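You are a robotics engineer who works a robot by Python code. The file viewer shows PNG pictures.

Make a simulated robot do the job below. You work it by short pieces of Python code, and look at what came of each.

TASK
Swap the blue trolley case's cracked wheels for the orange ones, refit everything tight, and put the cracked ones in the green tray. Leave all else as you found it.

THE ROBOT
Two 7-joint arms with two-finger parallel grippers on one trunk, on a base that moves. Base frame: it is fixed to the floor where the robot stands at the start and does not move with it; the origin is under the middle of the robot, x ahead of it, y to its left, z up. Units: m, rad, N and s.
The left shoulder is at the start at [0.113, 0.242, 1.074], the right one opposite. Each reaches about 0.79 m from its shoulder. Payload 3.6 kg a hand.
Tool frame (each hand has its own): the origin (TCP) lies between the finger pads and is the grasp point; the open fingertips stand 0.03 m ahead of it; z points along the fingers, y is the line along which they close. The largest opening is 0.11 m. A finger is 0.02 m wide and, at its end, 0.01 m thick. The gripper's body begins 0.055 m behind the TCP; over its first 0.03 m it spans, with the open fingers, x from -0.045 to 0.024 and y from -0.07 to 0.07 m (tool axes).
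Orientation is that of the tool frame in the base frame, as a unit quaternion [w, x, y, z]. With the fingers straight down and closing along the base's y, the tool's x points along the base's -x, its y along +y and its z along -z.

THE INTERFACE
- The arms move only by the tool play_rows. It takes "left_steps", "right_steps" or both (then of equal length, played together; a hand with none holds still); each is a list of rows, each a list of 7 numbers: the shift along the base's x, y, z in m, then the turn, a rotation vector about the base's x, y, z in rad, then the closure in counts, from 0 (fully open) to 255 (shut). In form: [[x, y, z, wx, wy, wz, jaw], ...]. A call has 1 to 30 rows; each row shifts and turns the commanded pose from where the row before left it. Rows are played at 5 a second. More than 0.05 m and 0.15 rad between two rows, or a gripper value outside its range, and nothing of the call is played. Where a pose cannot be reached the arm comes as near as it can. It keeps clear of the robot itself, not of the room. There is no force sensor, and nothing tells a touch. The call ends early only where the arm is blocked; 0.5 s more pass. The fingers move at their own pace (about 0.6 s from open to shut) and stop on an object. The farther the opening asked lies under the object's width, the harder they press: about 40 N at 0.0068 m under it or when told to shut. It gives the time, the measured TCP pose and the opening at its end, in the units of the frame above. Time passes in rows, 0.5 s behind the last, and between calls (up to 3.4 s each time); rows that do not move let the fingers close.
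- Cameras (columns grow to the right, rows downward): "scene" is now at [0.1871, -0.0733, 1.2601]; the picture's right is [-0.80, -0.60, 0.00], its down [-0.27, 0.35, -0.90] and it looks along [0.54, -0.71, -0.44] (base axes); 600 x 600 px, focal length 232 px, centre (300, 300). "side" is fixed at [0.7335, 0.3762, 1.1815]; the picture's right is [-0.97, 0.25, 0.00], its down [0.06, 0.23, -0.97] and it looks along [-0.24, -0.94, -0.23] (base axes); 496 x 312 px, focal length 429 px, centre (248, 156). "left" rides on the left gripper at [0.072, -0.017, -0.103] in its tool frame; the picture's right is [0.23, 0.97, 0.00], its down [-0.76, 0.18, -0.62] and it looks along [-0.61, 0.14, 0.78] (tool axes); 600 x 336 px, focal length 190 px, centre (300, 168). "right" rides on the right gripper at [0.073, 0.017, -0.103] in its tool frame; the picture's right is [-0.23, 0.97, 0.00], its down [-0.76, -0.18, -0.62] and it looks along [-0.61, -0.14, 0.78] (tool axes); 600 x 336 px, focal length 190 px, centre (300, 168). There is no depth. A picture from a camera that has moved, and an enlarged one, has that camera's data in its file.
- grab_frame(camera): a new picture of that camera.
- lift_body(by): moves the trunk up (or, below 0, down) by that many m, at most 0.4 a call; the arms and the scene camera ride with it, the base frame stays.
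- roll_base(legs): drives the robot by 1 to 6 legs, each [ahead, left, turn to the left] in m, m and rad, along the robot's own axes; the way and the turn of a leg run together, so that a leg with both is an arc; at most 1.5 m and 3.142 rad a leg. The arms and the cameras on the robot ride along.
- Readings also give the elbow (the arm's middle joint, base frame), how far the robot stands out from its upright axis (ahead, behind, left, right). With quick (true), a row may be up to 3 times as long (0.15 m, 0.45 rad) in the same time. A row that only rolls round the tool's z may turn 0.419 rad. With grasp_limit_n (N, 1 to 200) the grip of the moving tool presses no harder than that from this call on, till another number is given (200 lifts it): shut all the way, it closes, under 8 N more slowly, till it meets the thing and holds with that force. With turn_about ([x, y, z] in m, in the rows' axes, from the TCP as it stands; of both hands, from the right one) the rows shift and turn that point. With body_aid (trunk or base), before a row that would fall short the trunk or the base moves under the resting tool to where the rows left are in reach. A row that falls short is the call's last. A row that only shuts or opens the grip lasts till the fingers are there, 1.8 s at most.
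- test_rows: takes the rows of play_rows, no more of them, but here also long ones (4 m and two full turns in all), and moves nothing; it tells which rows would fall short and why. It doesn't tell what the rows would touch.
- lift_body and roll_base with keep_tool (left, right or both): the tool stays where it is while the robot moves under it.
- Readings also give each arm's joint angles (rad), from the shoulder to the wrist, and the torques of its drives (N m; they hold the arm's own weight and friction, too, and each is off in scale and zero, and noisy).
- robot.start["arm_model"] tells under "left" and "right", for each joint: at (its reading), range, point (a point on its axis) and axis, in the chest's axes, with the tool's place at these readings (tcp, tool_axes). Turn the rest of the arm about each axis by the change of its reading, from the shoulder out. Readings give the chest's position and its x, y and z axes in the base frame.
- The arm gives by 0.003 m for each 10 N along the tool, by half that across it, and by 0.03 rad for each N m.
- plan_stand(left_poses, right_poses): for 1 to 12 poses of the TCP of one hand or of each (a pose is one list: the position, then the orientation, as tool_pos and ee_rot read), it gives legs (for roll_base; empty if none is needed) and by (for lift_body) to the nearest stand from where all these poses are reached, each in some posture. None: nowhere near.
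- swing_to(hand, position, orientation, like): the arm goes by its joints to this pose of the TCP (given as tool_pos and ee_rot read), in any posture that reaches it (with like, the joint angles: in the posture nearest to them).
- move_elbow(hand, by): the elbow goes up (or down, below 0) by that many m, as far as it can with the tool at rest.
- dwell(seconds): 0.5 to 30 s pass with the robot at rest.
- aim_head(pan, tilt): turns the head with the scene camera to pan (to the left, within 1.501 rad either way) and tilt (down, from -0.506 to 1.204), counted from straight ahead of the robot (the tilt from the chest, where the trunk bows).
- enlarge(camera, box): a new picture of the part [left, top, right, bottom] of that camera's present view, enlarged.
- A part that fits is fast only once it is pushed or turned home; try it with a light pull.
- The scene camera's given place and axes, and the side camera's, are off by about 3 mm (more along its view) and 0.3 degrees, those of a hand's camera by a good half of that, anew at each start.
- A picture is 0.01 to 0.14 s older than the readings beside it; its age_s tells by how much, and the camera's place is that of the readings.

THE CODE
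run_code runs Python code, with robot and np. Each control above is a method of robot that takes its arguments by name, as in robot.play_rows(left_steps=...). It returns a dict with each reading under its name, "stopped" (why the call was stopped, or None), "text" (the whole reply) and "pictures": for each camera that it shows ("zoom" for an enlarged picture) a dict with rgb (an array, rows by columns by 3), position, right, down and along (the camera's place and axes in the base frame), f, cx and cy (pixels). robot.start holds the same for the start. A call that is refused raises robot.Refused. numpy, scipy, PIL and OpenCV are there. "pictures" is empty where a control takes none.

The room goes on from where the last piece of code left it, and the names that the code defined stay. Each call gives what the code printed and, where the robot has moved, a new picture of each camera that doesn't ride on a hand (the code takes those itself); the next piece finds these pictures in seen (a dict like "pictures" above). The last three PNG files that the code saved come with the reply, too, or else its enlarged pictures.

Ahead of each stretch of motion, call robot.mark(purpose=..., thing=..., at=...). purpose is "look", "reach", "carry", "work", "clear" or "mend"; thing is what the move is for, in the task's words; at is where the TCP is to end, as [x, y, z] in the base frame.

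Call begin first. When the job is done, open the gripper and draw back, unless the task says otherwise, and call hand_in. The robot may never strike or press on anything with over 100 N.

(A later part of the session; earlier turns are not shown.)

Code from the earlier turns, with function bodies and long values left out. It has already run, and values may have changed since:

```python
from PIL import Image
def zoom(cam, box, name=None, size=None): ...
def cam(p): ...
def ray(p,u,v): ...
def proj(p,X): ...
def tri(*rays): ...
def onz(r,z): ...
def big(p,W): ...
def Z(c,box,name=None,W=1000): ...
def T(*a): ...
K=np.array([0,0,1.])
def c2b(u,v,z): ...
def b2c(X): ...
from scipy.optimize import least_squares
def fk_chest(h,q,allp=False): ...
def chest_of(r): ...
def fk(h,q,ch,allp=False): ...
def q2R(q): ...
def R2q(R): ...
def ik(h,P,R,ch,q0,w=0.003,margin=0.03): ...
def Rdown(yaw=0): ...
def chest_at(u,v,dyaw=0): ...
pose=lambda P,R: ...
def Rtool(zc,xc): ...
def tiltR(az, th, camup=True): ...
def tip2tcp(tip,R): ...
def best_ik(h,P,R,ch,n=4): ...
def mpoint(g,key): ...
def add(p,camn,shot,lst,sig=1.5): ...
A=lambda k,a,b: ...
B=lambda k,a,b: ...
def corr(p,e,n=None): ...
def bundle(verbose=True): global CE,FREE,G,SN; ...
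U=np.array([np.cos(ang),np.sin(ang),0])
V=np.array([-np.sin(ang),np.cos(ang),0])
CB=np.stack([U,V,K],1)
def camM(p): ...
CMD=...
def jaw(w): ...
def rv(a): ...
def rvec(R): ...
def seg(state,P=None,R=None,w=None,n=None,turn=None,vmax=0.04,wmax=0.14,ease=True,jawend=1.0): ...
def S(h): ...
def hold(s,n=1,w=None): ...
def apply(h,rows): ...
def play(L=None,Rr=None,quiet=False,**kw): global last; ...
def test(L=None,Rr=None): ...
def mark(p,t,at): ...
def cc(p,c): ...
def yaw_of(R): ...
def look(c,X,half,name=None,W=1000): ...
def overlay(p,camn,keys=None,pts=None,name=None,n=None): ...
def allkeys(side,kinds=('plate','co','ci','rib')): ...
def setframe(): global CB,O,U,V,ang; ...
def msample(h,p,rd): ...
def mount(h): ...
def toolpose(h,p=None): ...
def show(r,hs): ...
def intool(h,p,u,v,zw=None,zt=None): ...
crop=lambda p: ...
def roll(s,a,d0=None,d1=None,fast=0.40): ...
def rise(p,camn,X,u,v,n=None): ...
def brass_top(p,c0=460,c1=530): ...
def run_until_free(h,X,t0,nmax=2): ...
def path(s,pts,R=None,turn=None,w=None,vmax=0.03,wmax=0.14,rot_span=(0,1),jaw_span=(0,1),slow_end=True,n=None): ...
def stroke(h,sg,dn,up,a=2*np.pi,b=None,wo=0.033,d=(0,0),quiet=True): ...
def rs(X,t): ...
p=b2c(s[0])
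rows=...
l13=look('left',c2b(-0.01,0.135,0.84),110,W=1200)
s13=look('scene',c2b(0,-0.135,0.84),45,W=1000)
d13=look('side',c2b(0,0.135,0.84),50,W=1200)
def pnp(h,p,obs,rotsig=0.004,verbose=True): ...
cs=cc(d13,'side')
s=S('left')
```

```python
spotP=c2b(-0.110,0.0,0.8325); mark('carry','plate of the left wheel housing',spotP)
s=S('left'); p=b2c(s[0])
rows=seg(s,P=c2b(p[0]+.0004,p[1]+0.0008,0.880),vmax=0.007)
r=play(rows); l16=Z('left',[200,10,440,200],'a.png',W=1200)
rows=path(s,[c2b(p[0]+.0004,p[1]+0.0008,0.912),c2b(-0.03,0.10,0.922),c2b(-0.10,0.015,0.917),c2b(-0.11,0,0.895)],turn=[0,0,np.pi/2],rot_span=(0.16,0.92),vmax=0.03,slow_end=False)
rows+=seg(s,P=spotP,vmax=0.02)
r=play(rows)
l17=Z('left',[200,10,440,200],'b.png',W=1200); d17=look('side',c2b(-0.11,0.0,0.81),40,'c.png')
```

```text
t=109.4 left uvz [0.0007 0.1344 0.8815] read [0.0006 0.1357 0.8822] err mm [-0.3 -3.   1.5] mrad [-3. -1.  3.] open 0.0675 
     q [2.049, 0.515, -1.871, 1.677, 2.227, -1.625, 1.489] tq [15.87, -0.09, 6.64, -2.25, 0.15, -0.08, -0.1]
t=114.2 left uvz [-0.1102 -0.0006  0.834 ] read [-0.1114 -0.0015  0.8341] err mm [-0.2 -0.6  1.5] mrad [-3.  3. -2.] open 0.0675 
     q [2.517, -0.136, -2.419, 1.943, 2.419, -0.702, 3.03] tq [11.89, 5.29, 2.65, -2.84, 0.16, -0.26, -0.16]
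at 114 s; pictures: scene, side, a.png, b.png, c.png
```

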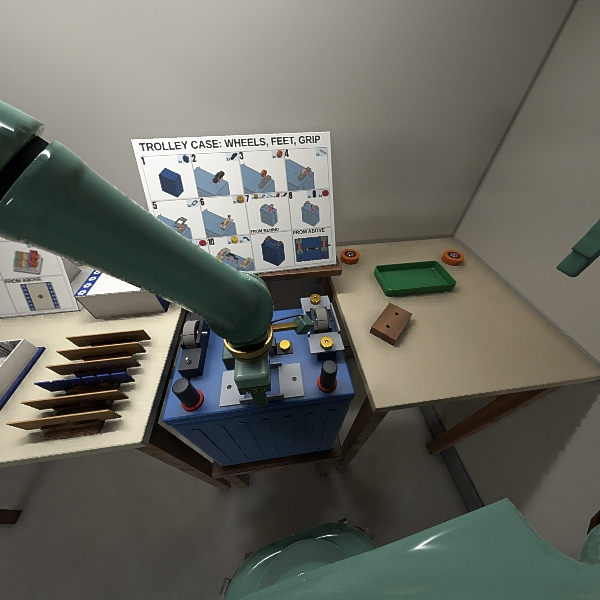

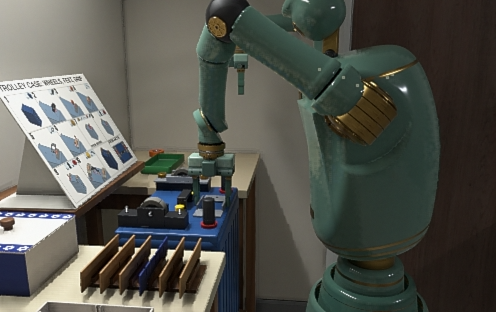

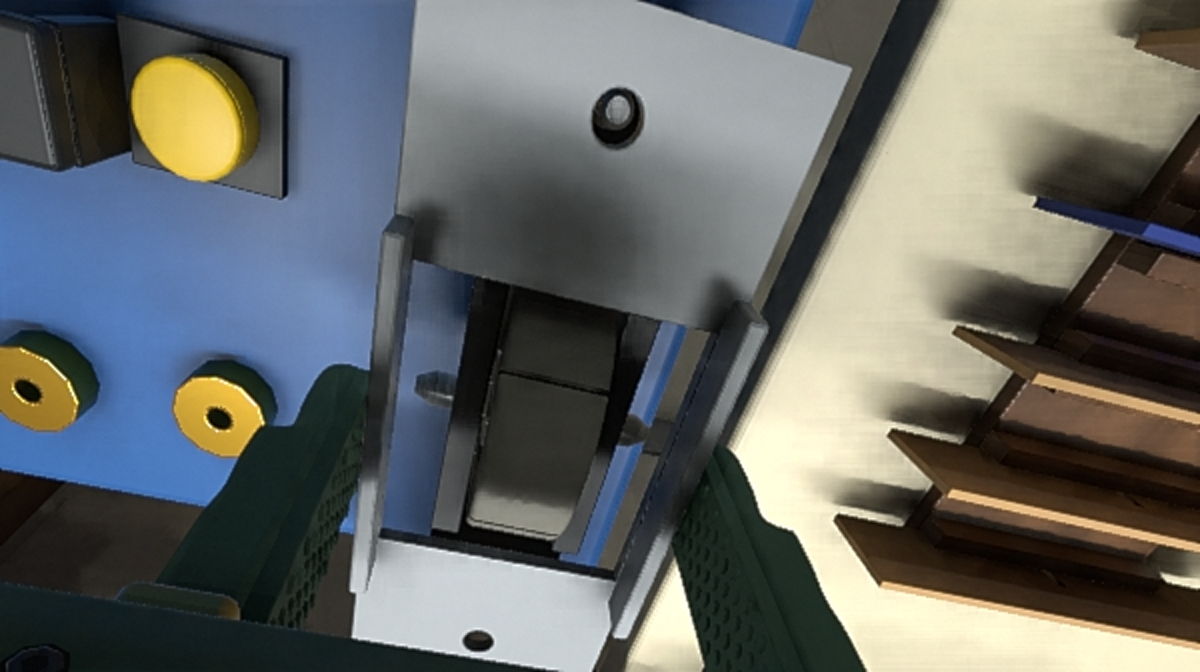

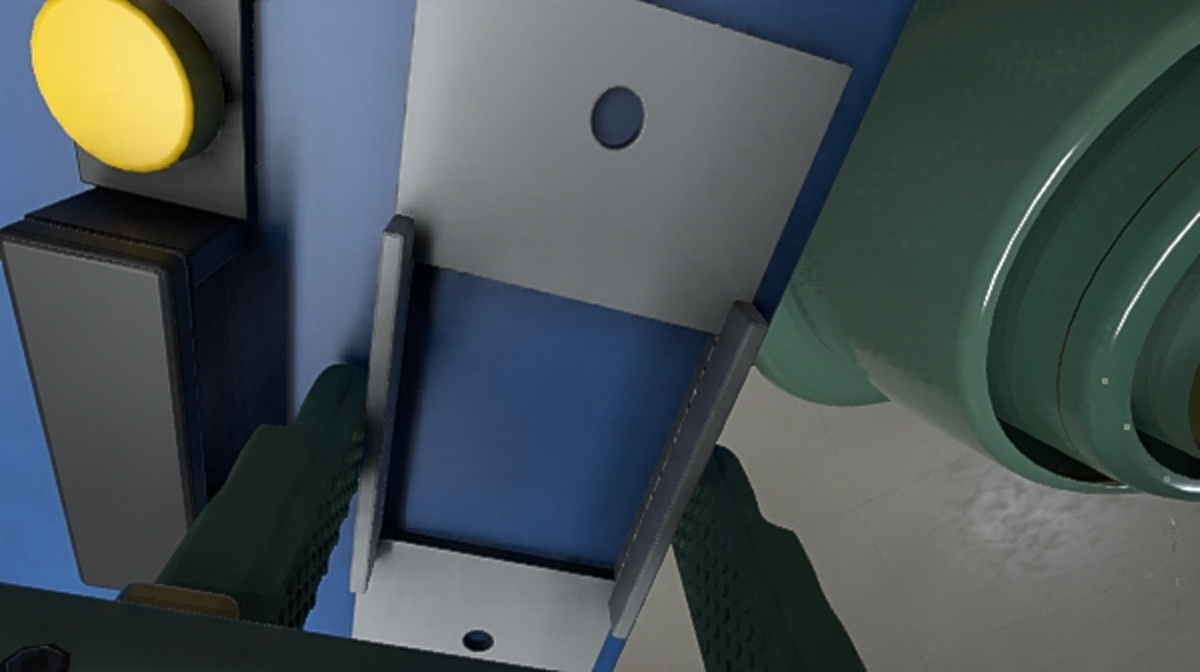

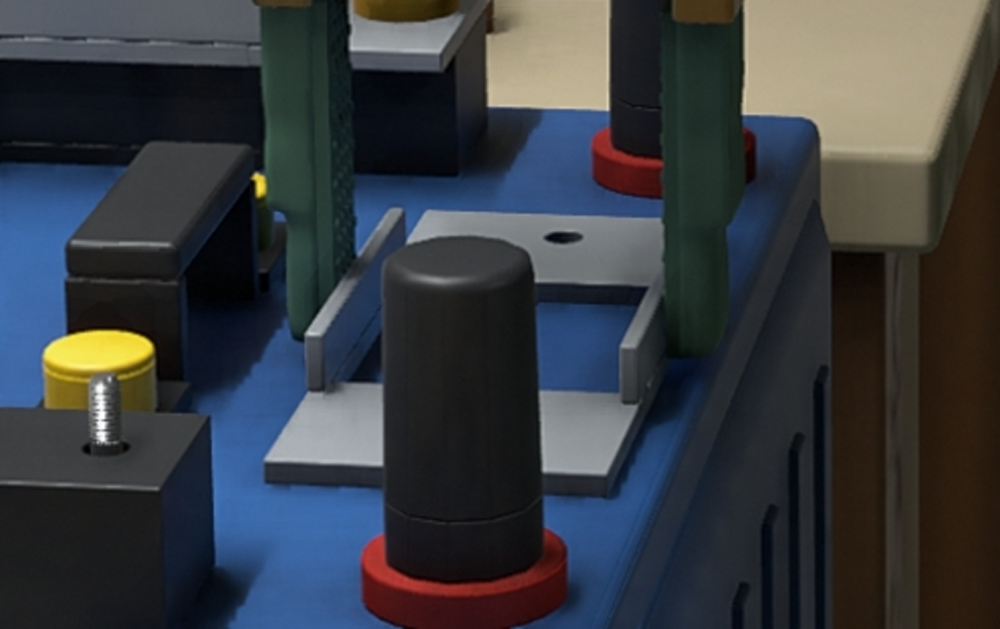

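```python
s=S('left'); r=play(hold(s,1,w=0.079),quiet=True,grasp_limit_n=200); placeP=(CMD['left'][0].copy(),toolpose('left'))
mark('reach','axle of the left wheel',c2b(0,0.165,0.861))
s=S('left'); p=b2c(s[0])
rows=path(s,[c2b(p[0],p[1],0.885),c2b(-0.085,0.03,0.92),c2b(-0.005,0.15,0.918),c2b(0.001,0.169,0.905),c2b(0.001,0.169,0.89)],w=0.02,jaw_span=(0.2,0.7),vmax=0.04)
print(test(rows)); r=play(rows)
l18=look('left',c2b(0,0.15,0.84),110,W=1200); overlay(l18,'left',allkeys('A',('co','ci'))[:-4]+allkeys('A')[-2:],name='a.png')
s18=look('scene',c2b(0,0.135,0.84),45,'b.png')
d18=look('side',c2b(0,0.135,0.84),50,'c.png',W=1200)
```

```text
every row is in reach
t=117.0 left uvz [0.0026 0.1684 0.8922] read [0.0008 0.1682 0.893 ] err mm [ 1.6 -0.6  2.2] mrad [-2. -2.  0.] open 0.0199 
     q [2.398, 0.428, -2.347, 1.691, 2.428, -1.241, 2.719] tq [15.11, -0.02, 5.16, -3.18, 0.03, 0.06, -0.09]
at 117 s; pictures: scene, side, a.png, b.png, c.png
```

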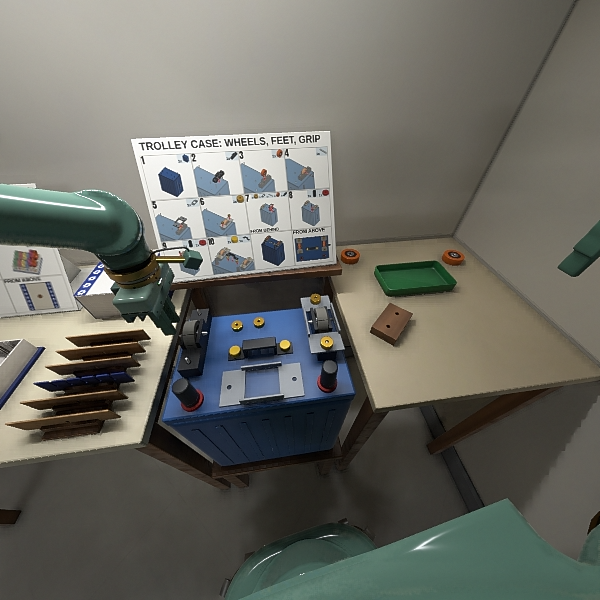

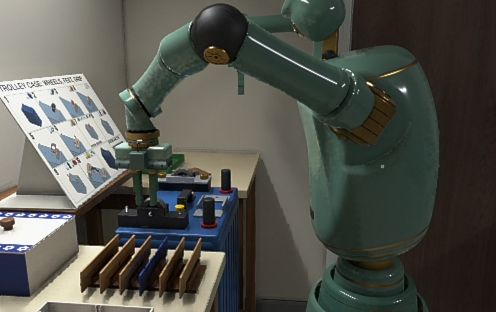

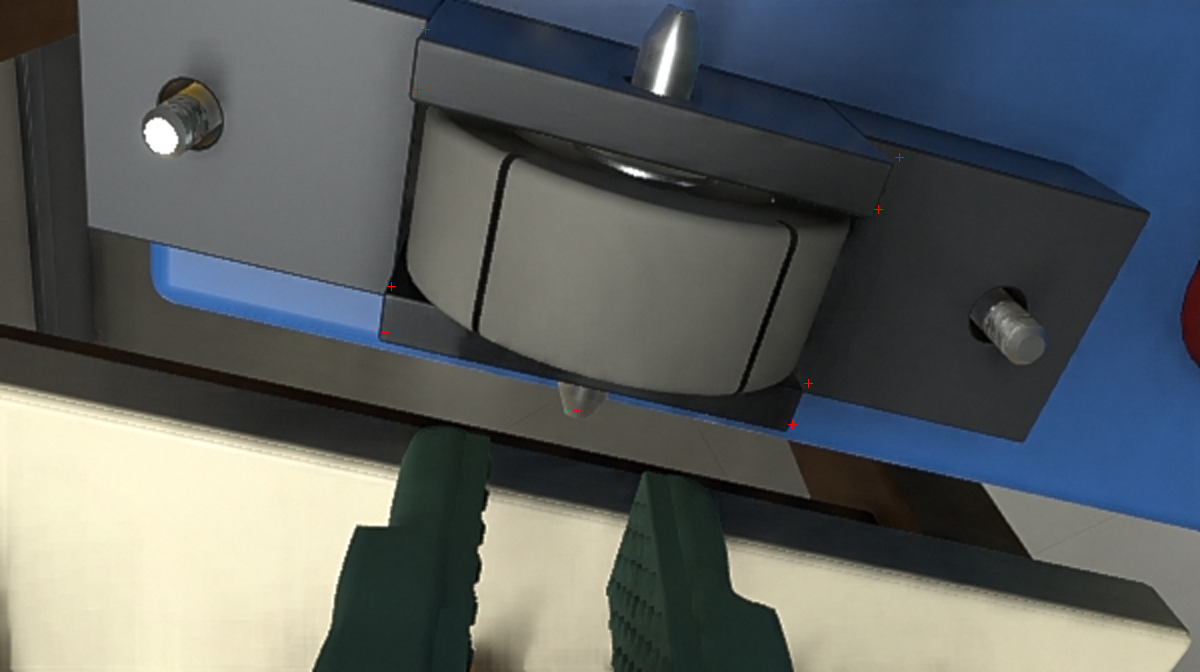

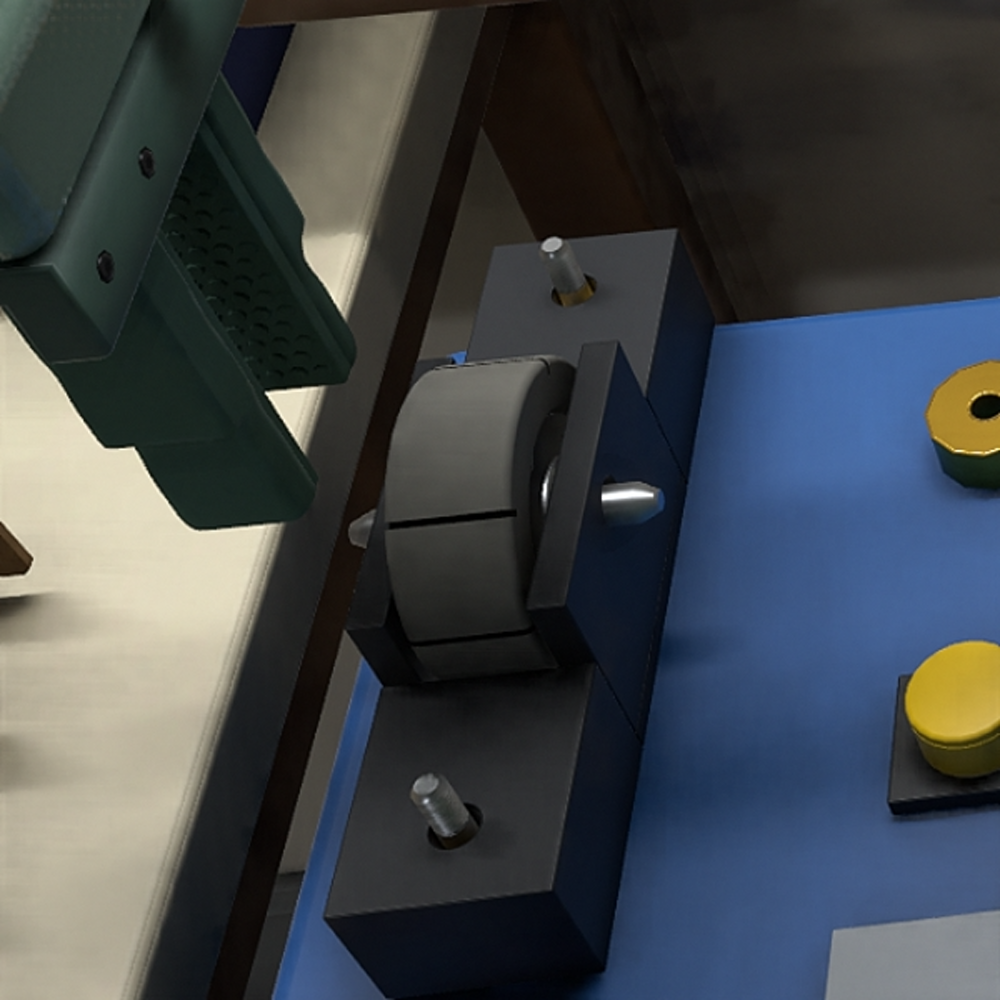

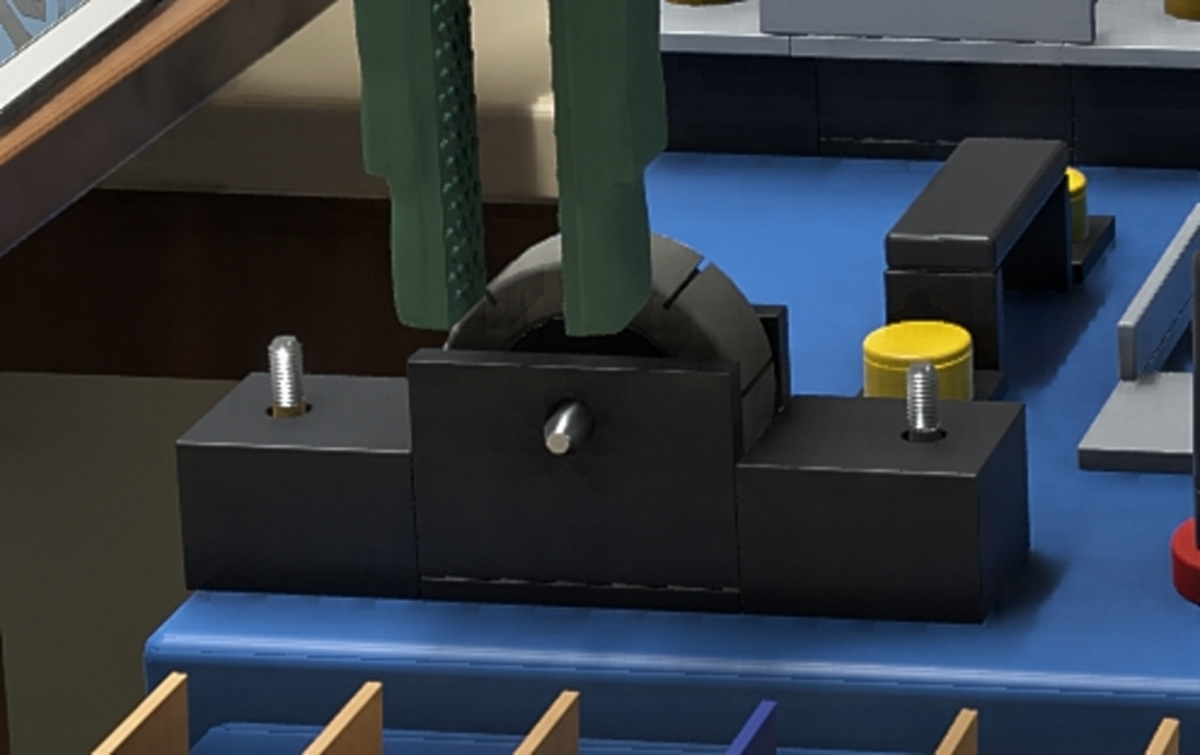

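```python
G['zh']=0.8311; G['zs']=0.8445
P,R,n=pnp('left',l18,[(A('co',1,-1),417,39),(A('ci',1,-1),411,99),(A('co',-1,-1),893,164),(A('ci',-1,-1),873,217),(A('ci',1,1),385,294),(A('co',1,1),379,340),(A('ci',-1,1),802,391),(A('co',-1,1),786,431),(A('ht',-1,-1),1149,211),(A('ht',-1,1),1023,441),(A('ht',1,1),89,226)])
pc=corr(l18,CE['left'],n); cs=cc(d18,'side')
print('axle out tip',b2c(tri(ray(pc,578,415),ray(cs,557,442))[0]),'in tip',b2c(onz(ray(pc,683,7),G['za'])))
print('studs',b2c(tri(ray(pc,160,136),ray(cs,286,339))[0]),b2c(tri(ray(pc,1025,346),ray(cs,922,365))[0]))
print('axle dia',np.linalg.norm(onz(ray(pc,634,75),G['za'])-onz(ray(pc,694,88),G['za'])),'cone start',b2c(onz(ray(pc,670,50),G['za'])))
print('wheel',b2c(onz(ray(pc,512,155),0.864)),b2c(onz(ray(pc,476,333),0.864)))
def onv(r_,v): o,d=r_; t=((c2b(0,v,0)-o)@V)/(d@V); return b2c(o+t*d)
print('wheel face pts',[onv(ray(cs,*uv),0.146) for uv in[(447,348),(742,455)]], 'floor',onv(ray(cs,580,585),0.1536))
# fingertips seen by the side camera
print('finger',onv(ray(cs,448,329),0.178),onv(ray(cs,566,334),0.178))
```

```text
pnp tool [0.0023 0.1671 0.8923] vs cmd mm [ 1.3 -1.9  2.3] mrad [ 2.  1. -2.] rms px 2.2
axle out tip [-0.0008  0.1631  0.8372] in tip [-0.0007  0.1067  0.838 ]
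studs [0.0618 0.1348 0.8446] [-0.0618  0.1349  0.844 ]
axle dia 0.008126160519117057 cone start [-0.0005  0.1115  0.838 ]
wheel [0.0173 0.1228 0.864 ] [0.0176 0.1438 0.864 ]
wheel face pts [array([0.0258, 0.146 , 0.8482]), array([-0.03  ,  0.146 ,  0.8292])] floor [-0.0001  0.1536  0.805 ]
finger [0.0132 0.178  0.864 ] [-0.0087  0.178   0.8639]
at 117 s; pictures: none, as the robot has not moved
```

```python
s=S('left'); r=play(seg(s,P=c2b(-0.0018,0.1670,0.8560),vmax=0.012))
l19=look('left',c2b(0,0.15,0.84),100,W=1200); Image.fromarray(l19['rgb']).save('a.png')
s19=look('scene',c2b(0,0.15,0.84),20,'b.png')
d19=look('side',c2b(0,0.16,0.84),22,'c.png',W=1000)
```

```text
t=118.1 left uvz [-0.0006  0.1663  0.8579] read [-0.0015  0.1666  0.8563] err mm [ 1.2 -0.7  1.9] mrad [-2. -3.  0.] open 0.0199 
     q [2.334, 0.417, -2.368, 1.703, 2.34, -1.161, 2.733] tq [14.72, 0.37, 5.53, -3.51, 0.16, -0.06, -0.18]
at 118 s; pictures: scene, side, a.png, b.png, c.png
```

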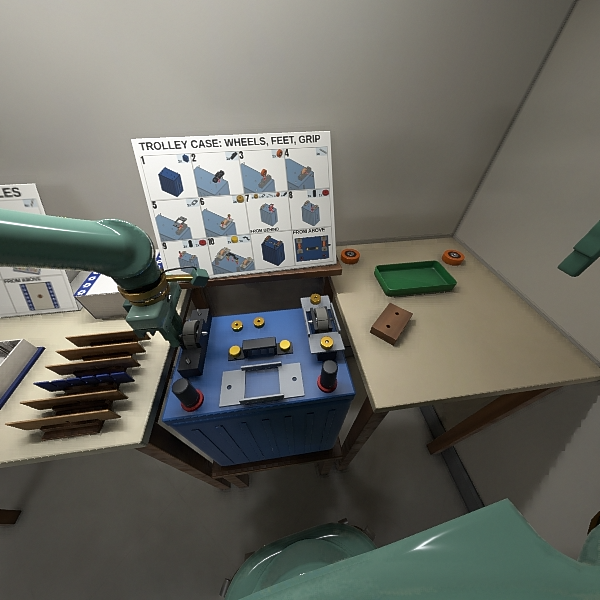

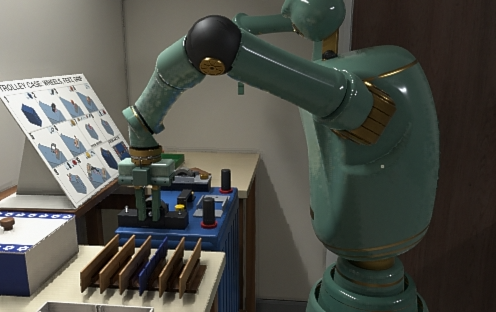

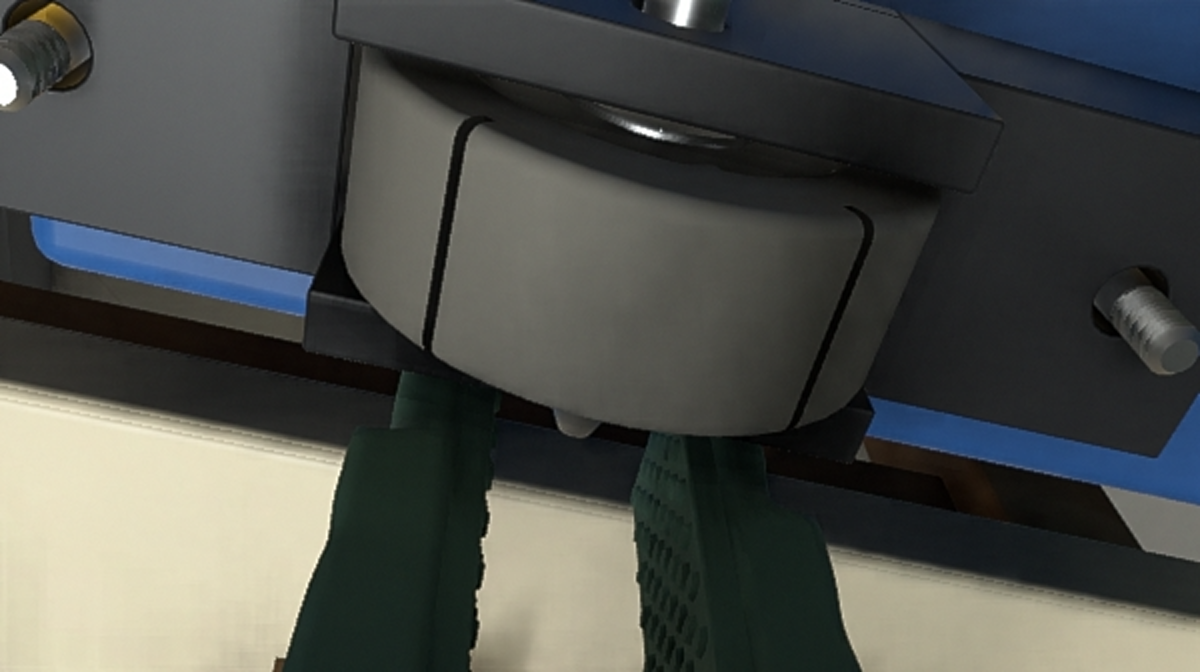

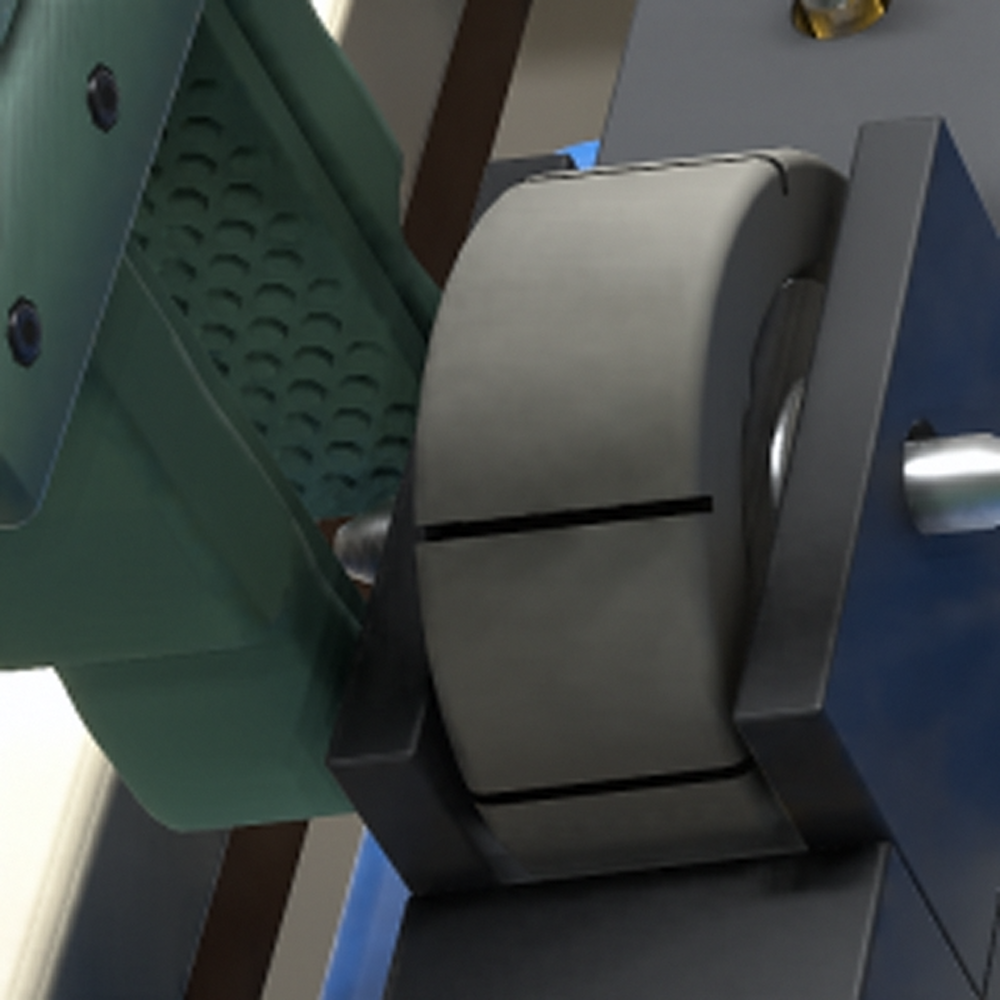

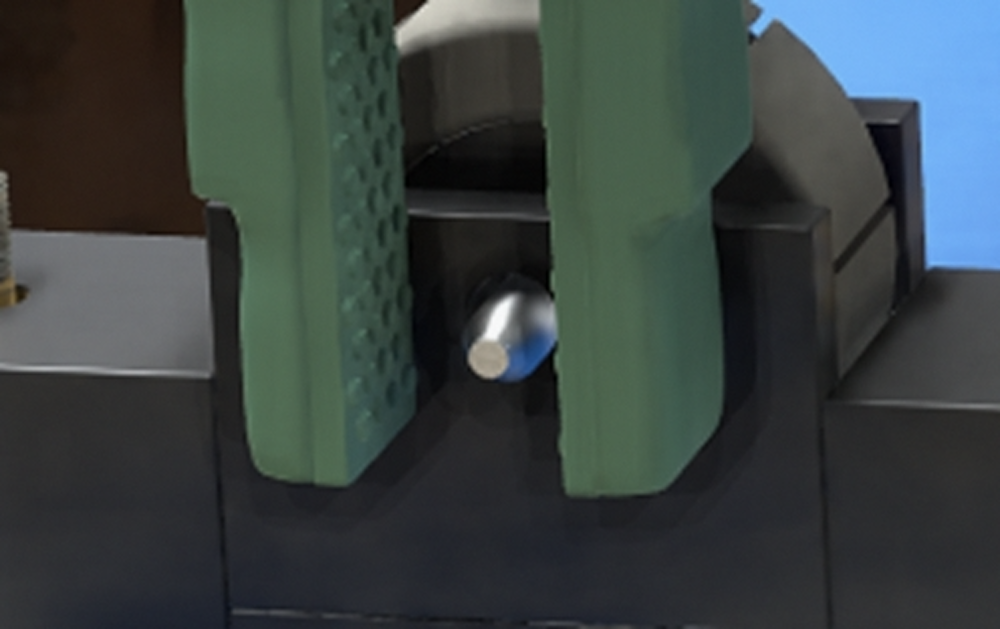

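```python
P,R,n=pnp('left',l19,[(A('ci',1,-1),333,36),(A('co',-1,-1),1003,122),(A('ci',-1,-1),975,192),(A('ci',1,1),309,292),(A('co',1,1),303,350),(A('ci',-1,1),874,412),(A('co',-1,1),854,463),(A('ht',-1,1),1158,457)])
pc=corr(l19,CE['left'],n)
print('axle tip in tool',R.T@(tri(ray(pc,577,436),ray(cc(d19,'side'),488,358))[0]-P))
# overlay the finger's nominal edges in scene and side
pts=[P+R@np.array([x,y*0.00995,z]) for x in(-.01,.01) for y in(-1,1) for z in(.0285,.02,.01,0,-.01,-.02)]
overlay(s19,'scene',allkeys('A',('co','ci'))[:8],pts=pts,name='a.png'); overlay(d19,'side',allkeys('A',('co','ci'))[:8],pts=pts,name='b.png')
```

```text
pnp tool [-0.0012  0.1661  0.8563] vs cmd mm [ 0.6 -0.9  0.3] mrad [-1.  5. -2.] rms px 1.7
axle tip in tool [ 0.0026 -0.0002  0.0191]
at 118 s; pictures: a.png, b.png
```

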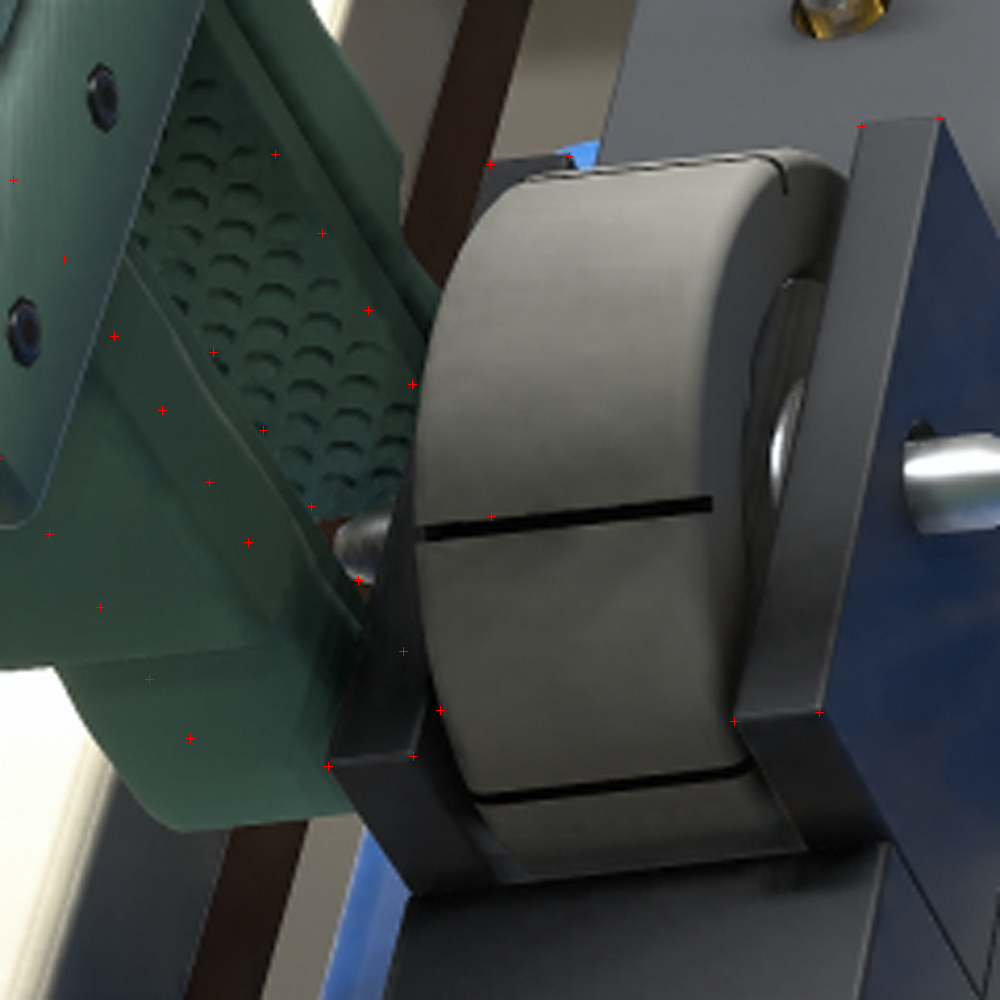

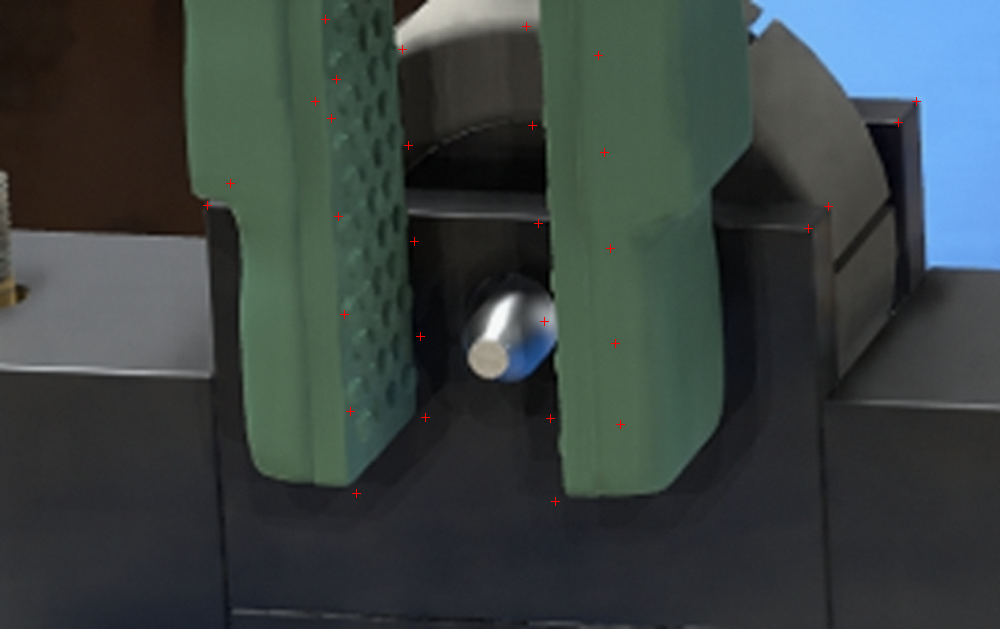

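```python
s=S('left'); r=play(seg(s,P=s[0]-V*0.0023+U*0.0003,n=1)+hold(s,1)+hold(s,1,w=0.0))
l20=look('left',c2b(0,0.15,0.84),130,W=1200); Image.fromarray(l20['rgb']).save('a.png')
mark('work','axle of the left wheel',s[0]+V*0.01)
r=play(seg(s,P=s[0]+V*0.005,n=3))
l21=look('left',c2b(0,0.15,0.84),130,W=1200); Image.fromarray(l21['rgb']).save('b.png')
s21=look('scene',c2b(0,0.14,0.84),30,'c.png')
```

```text
t=119.0 left uvz [-0.0008  0.1645  0.8565] read [-0.0013  0.1627  0.8567] err mm [ 0.7 -0.2  0.5] mrad [-1. -2. -0.] open 0.0066 
     q [2.332, 0.412, -2.367, 1.703, 2.339, -1.157, 2.74] tq [14.77, 0.26, 4.9, -2.59, 0.16, 0.02, -0.15]
t=119.9 left uvz [-0.0016  0.1686  0.8576] read [-0.0012  0.1684  0.8566] err mm [-0.1 -1.1  1.6] mrad [-1. -1. -2.] open 0.0066 
     q [2.332, 0.422, -2.37, 1.703, 2.339, -1.162, 2.73] tq [15.56, 0.5, 5.4, -3.27, 0.0, 0.03, -0.11]
at 120 s; pictures: scene, side, a.png, b.png, c.png
```

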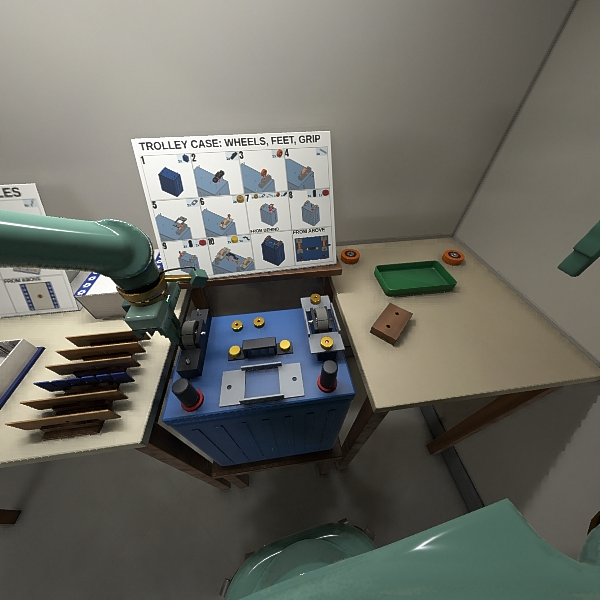

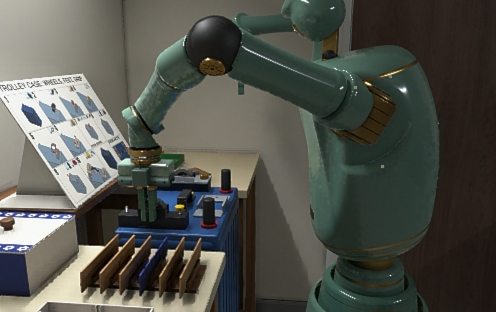

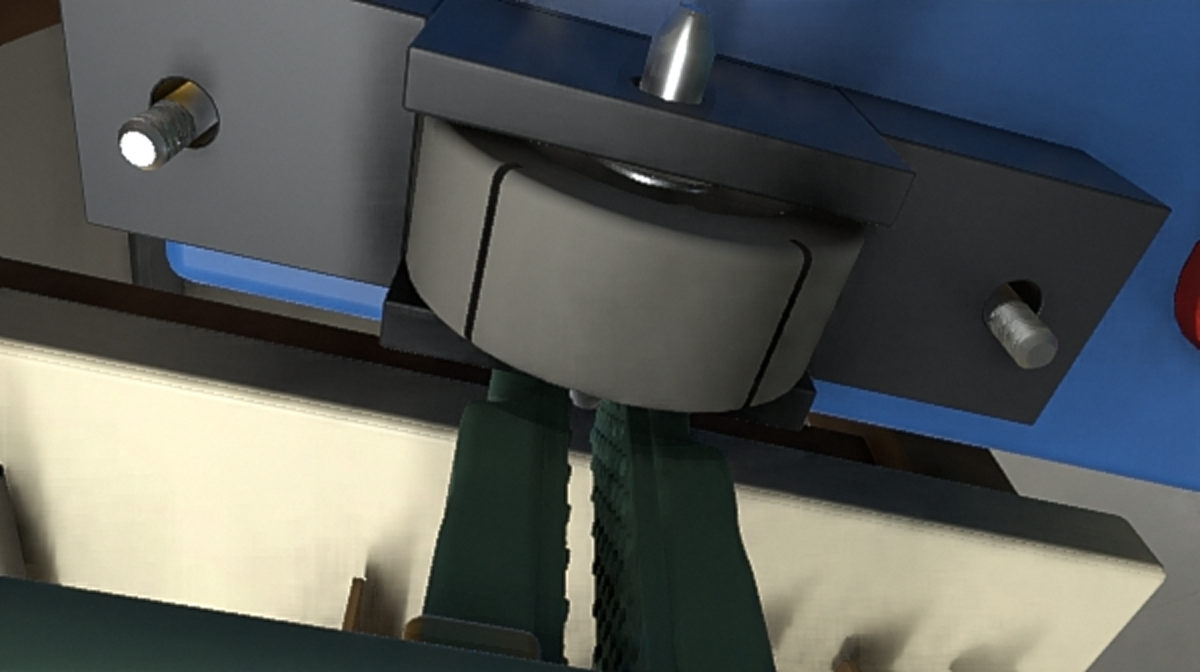

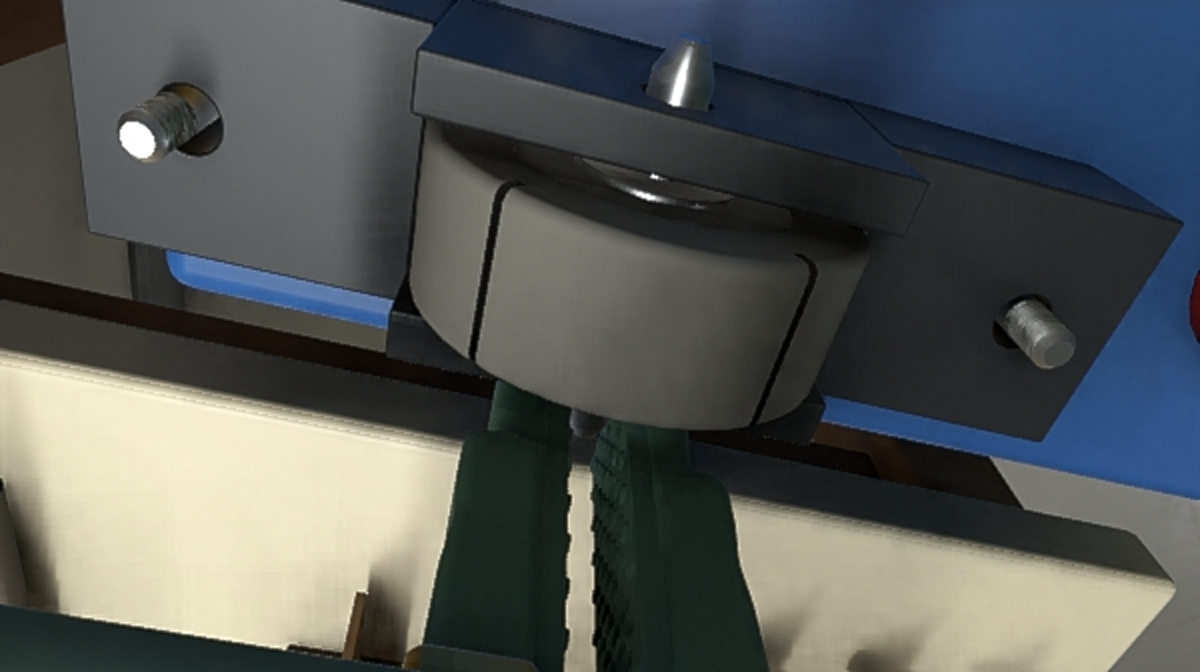

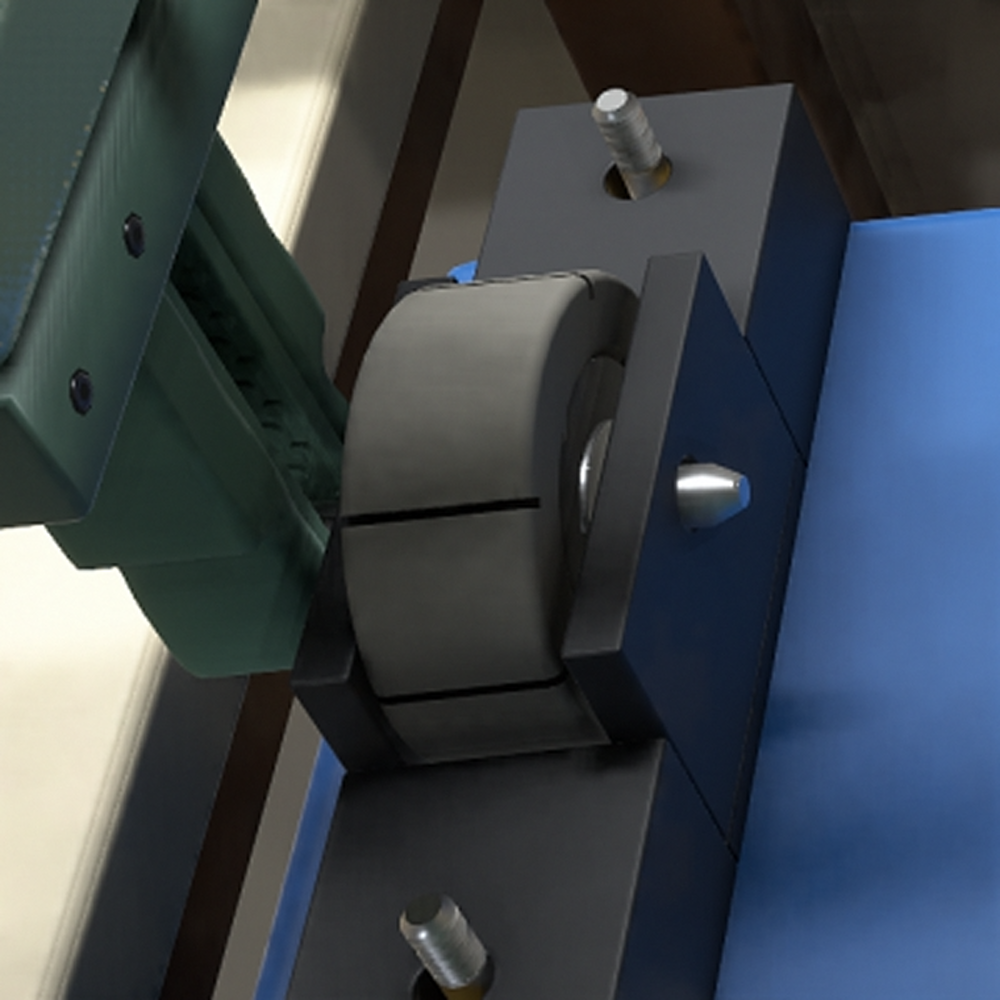

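```python
axA_grip=CMD['left'][0]-V*0.005
s=S('left'); mark('work','axle of the left wheel',s[0]+V*0.05)
r=play(seg(s,P=s[0]+V*0.05-K*0.0003,vmax=0.006))
l22=Z('left',[220,20,440,170],'a.png',W=1200)
s22=look('scene',c2b(0,0.17,0.84),40,'b.png')
d22=look('side',c2b(0,0.16,0.84),40,'c.png',W=1000)
```

```text
t=122.4 left uvz [-0.0016  0.2197  0.8571] read [-0.0021  0.2196  0.8576] err mm [-0.1  0.   1.4] mrad [-1. -1.  1.] open 0.0066 
     q [2.304, 0.572, -2.344, 1.705, 2.285, -1.237, 2.676] tq [15.1, -1.23, 5.53, -2.7, 0.02, 0.12, -0.17]
at 122 s; pictures: scene, side, a.png, b.png, c.png
```

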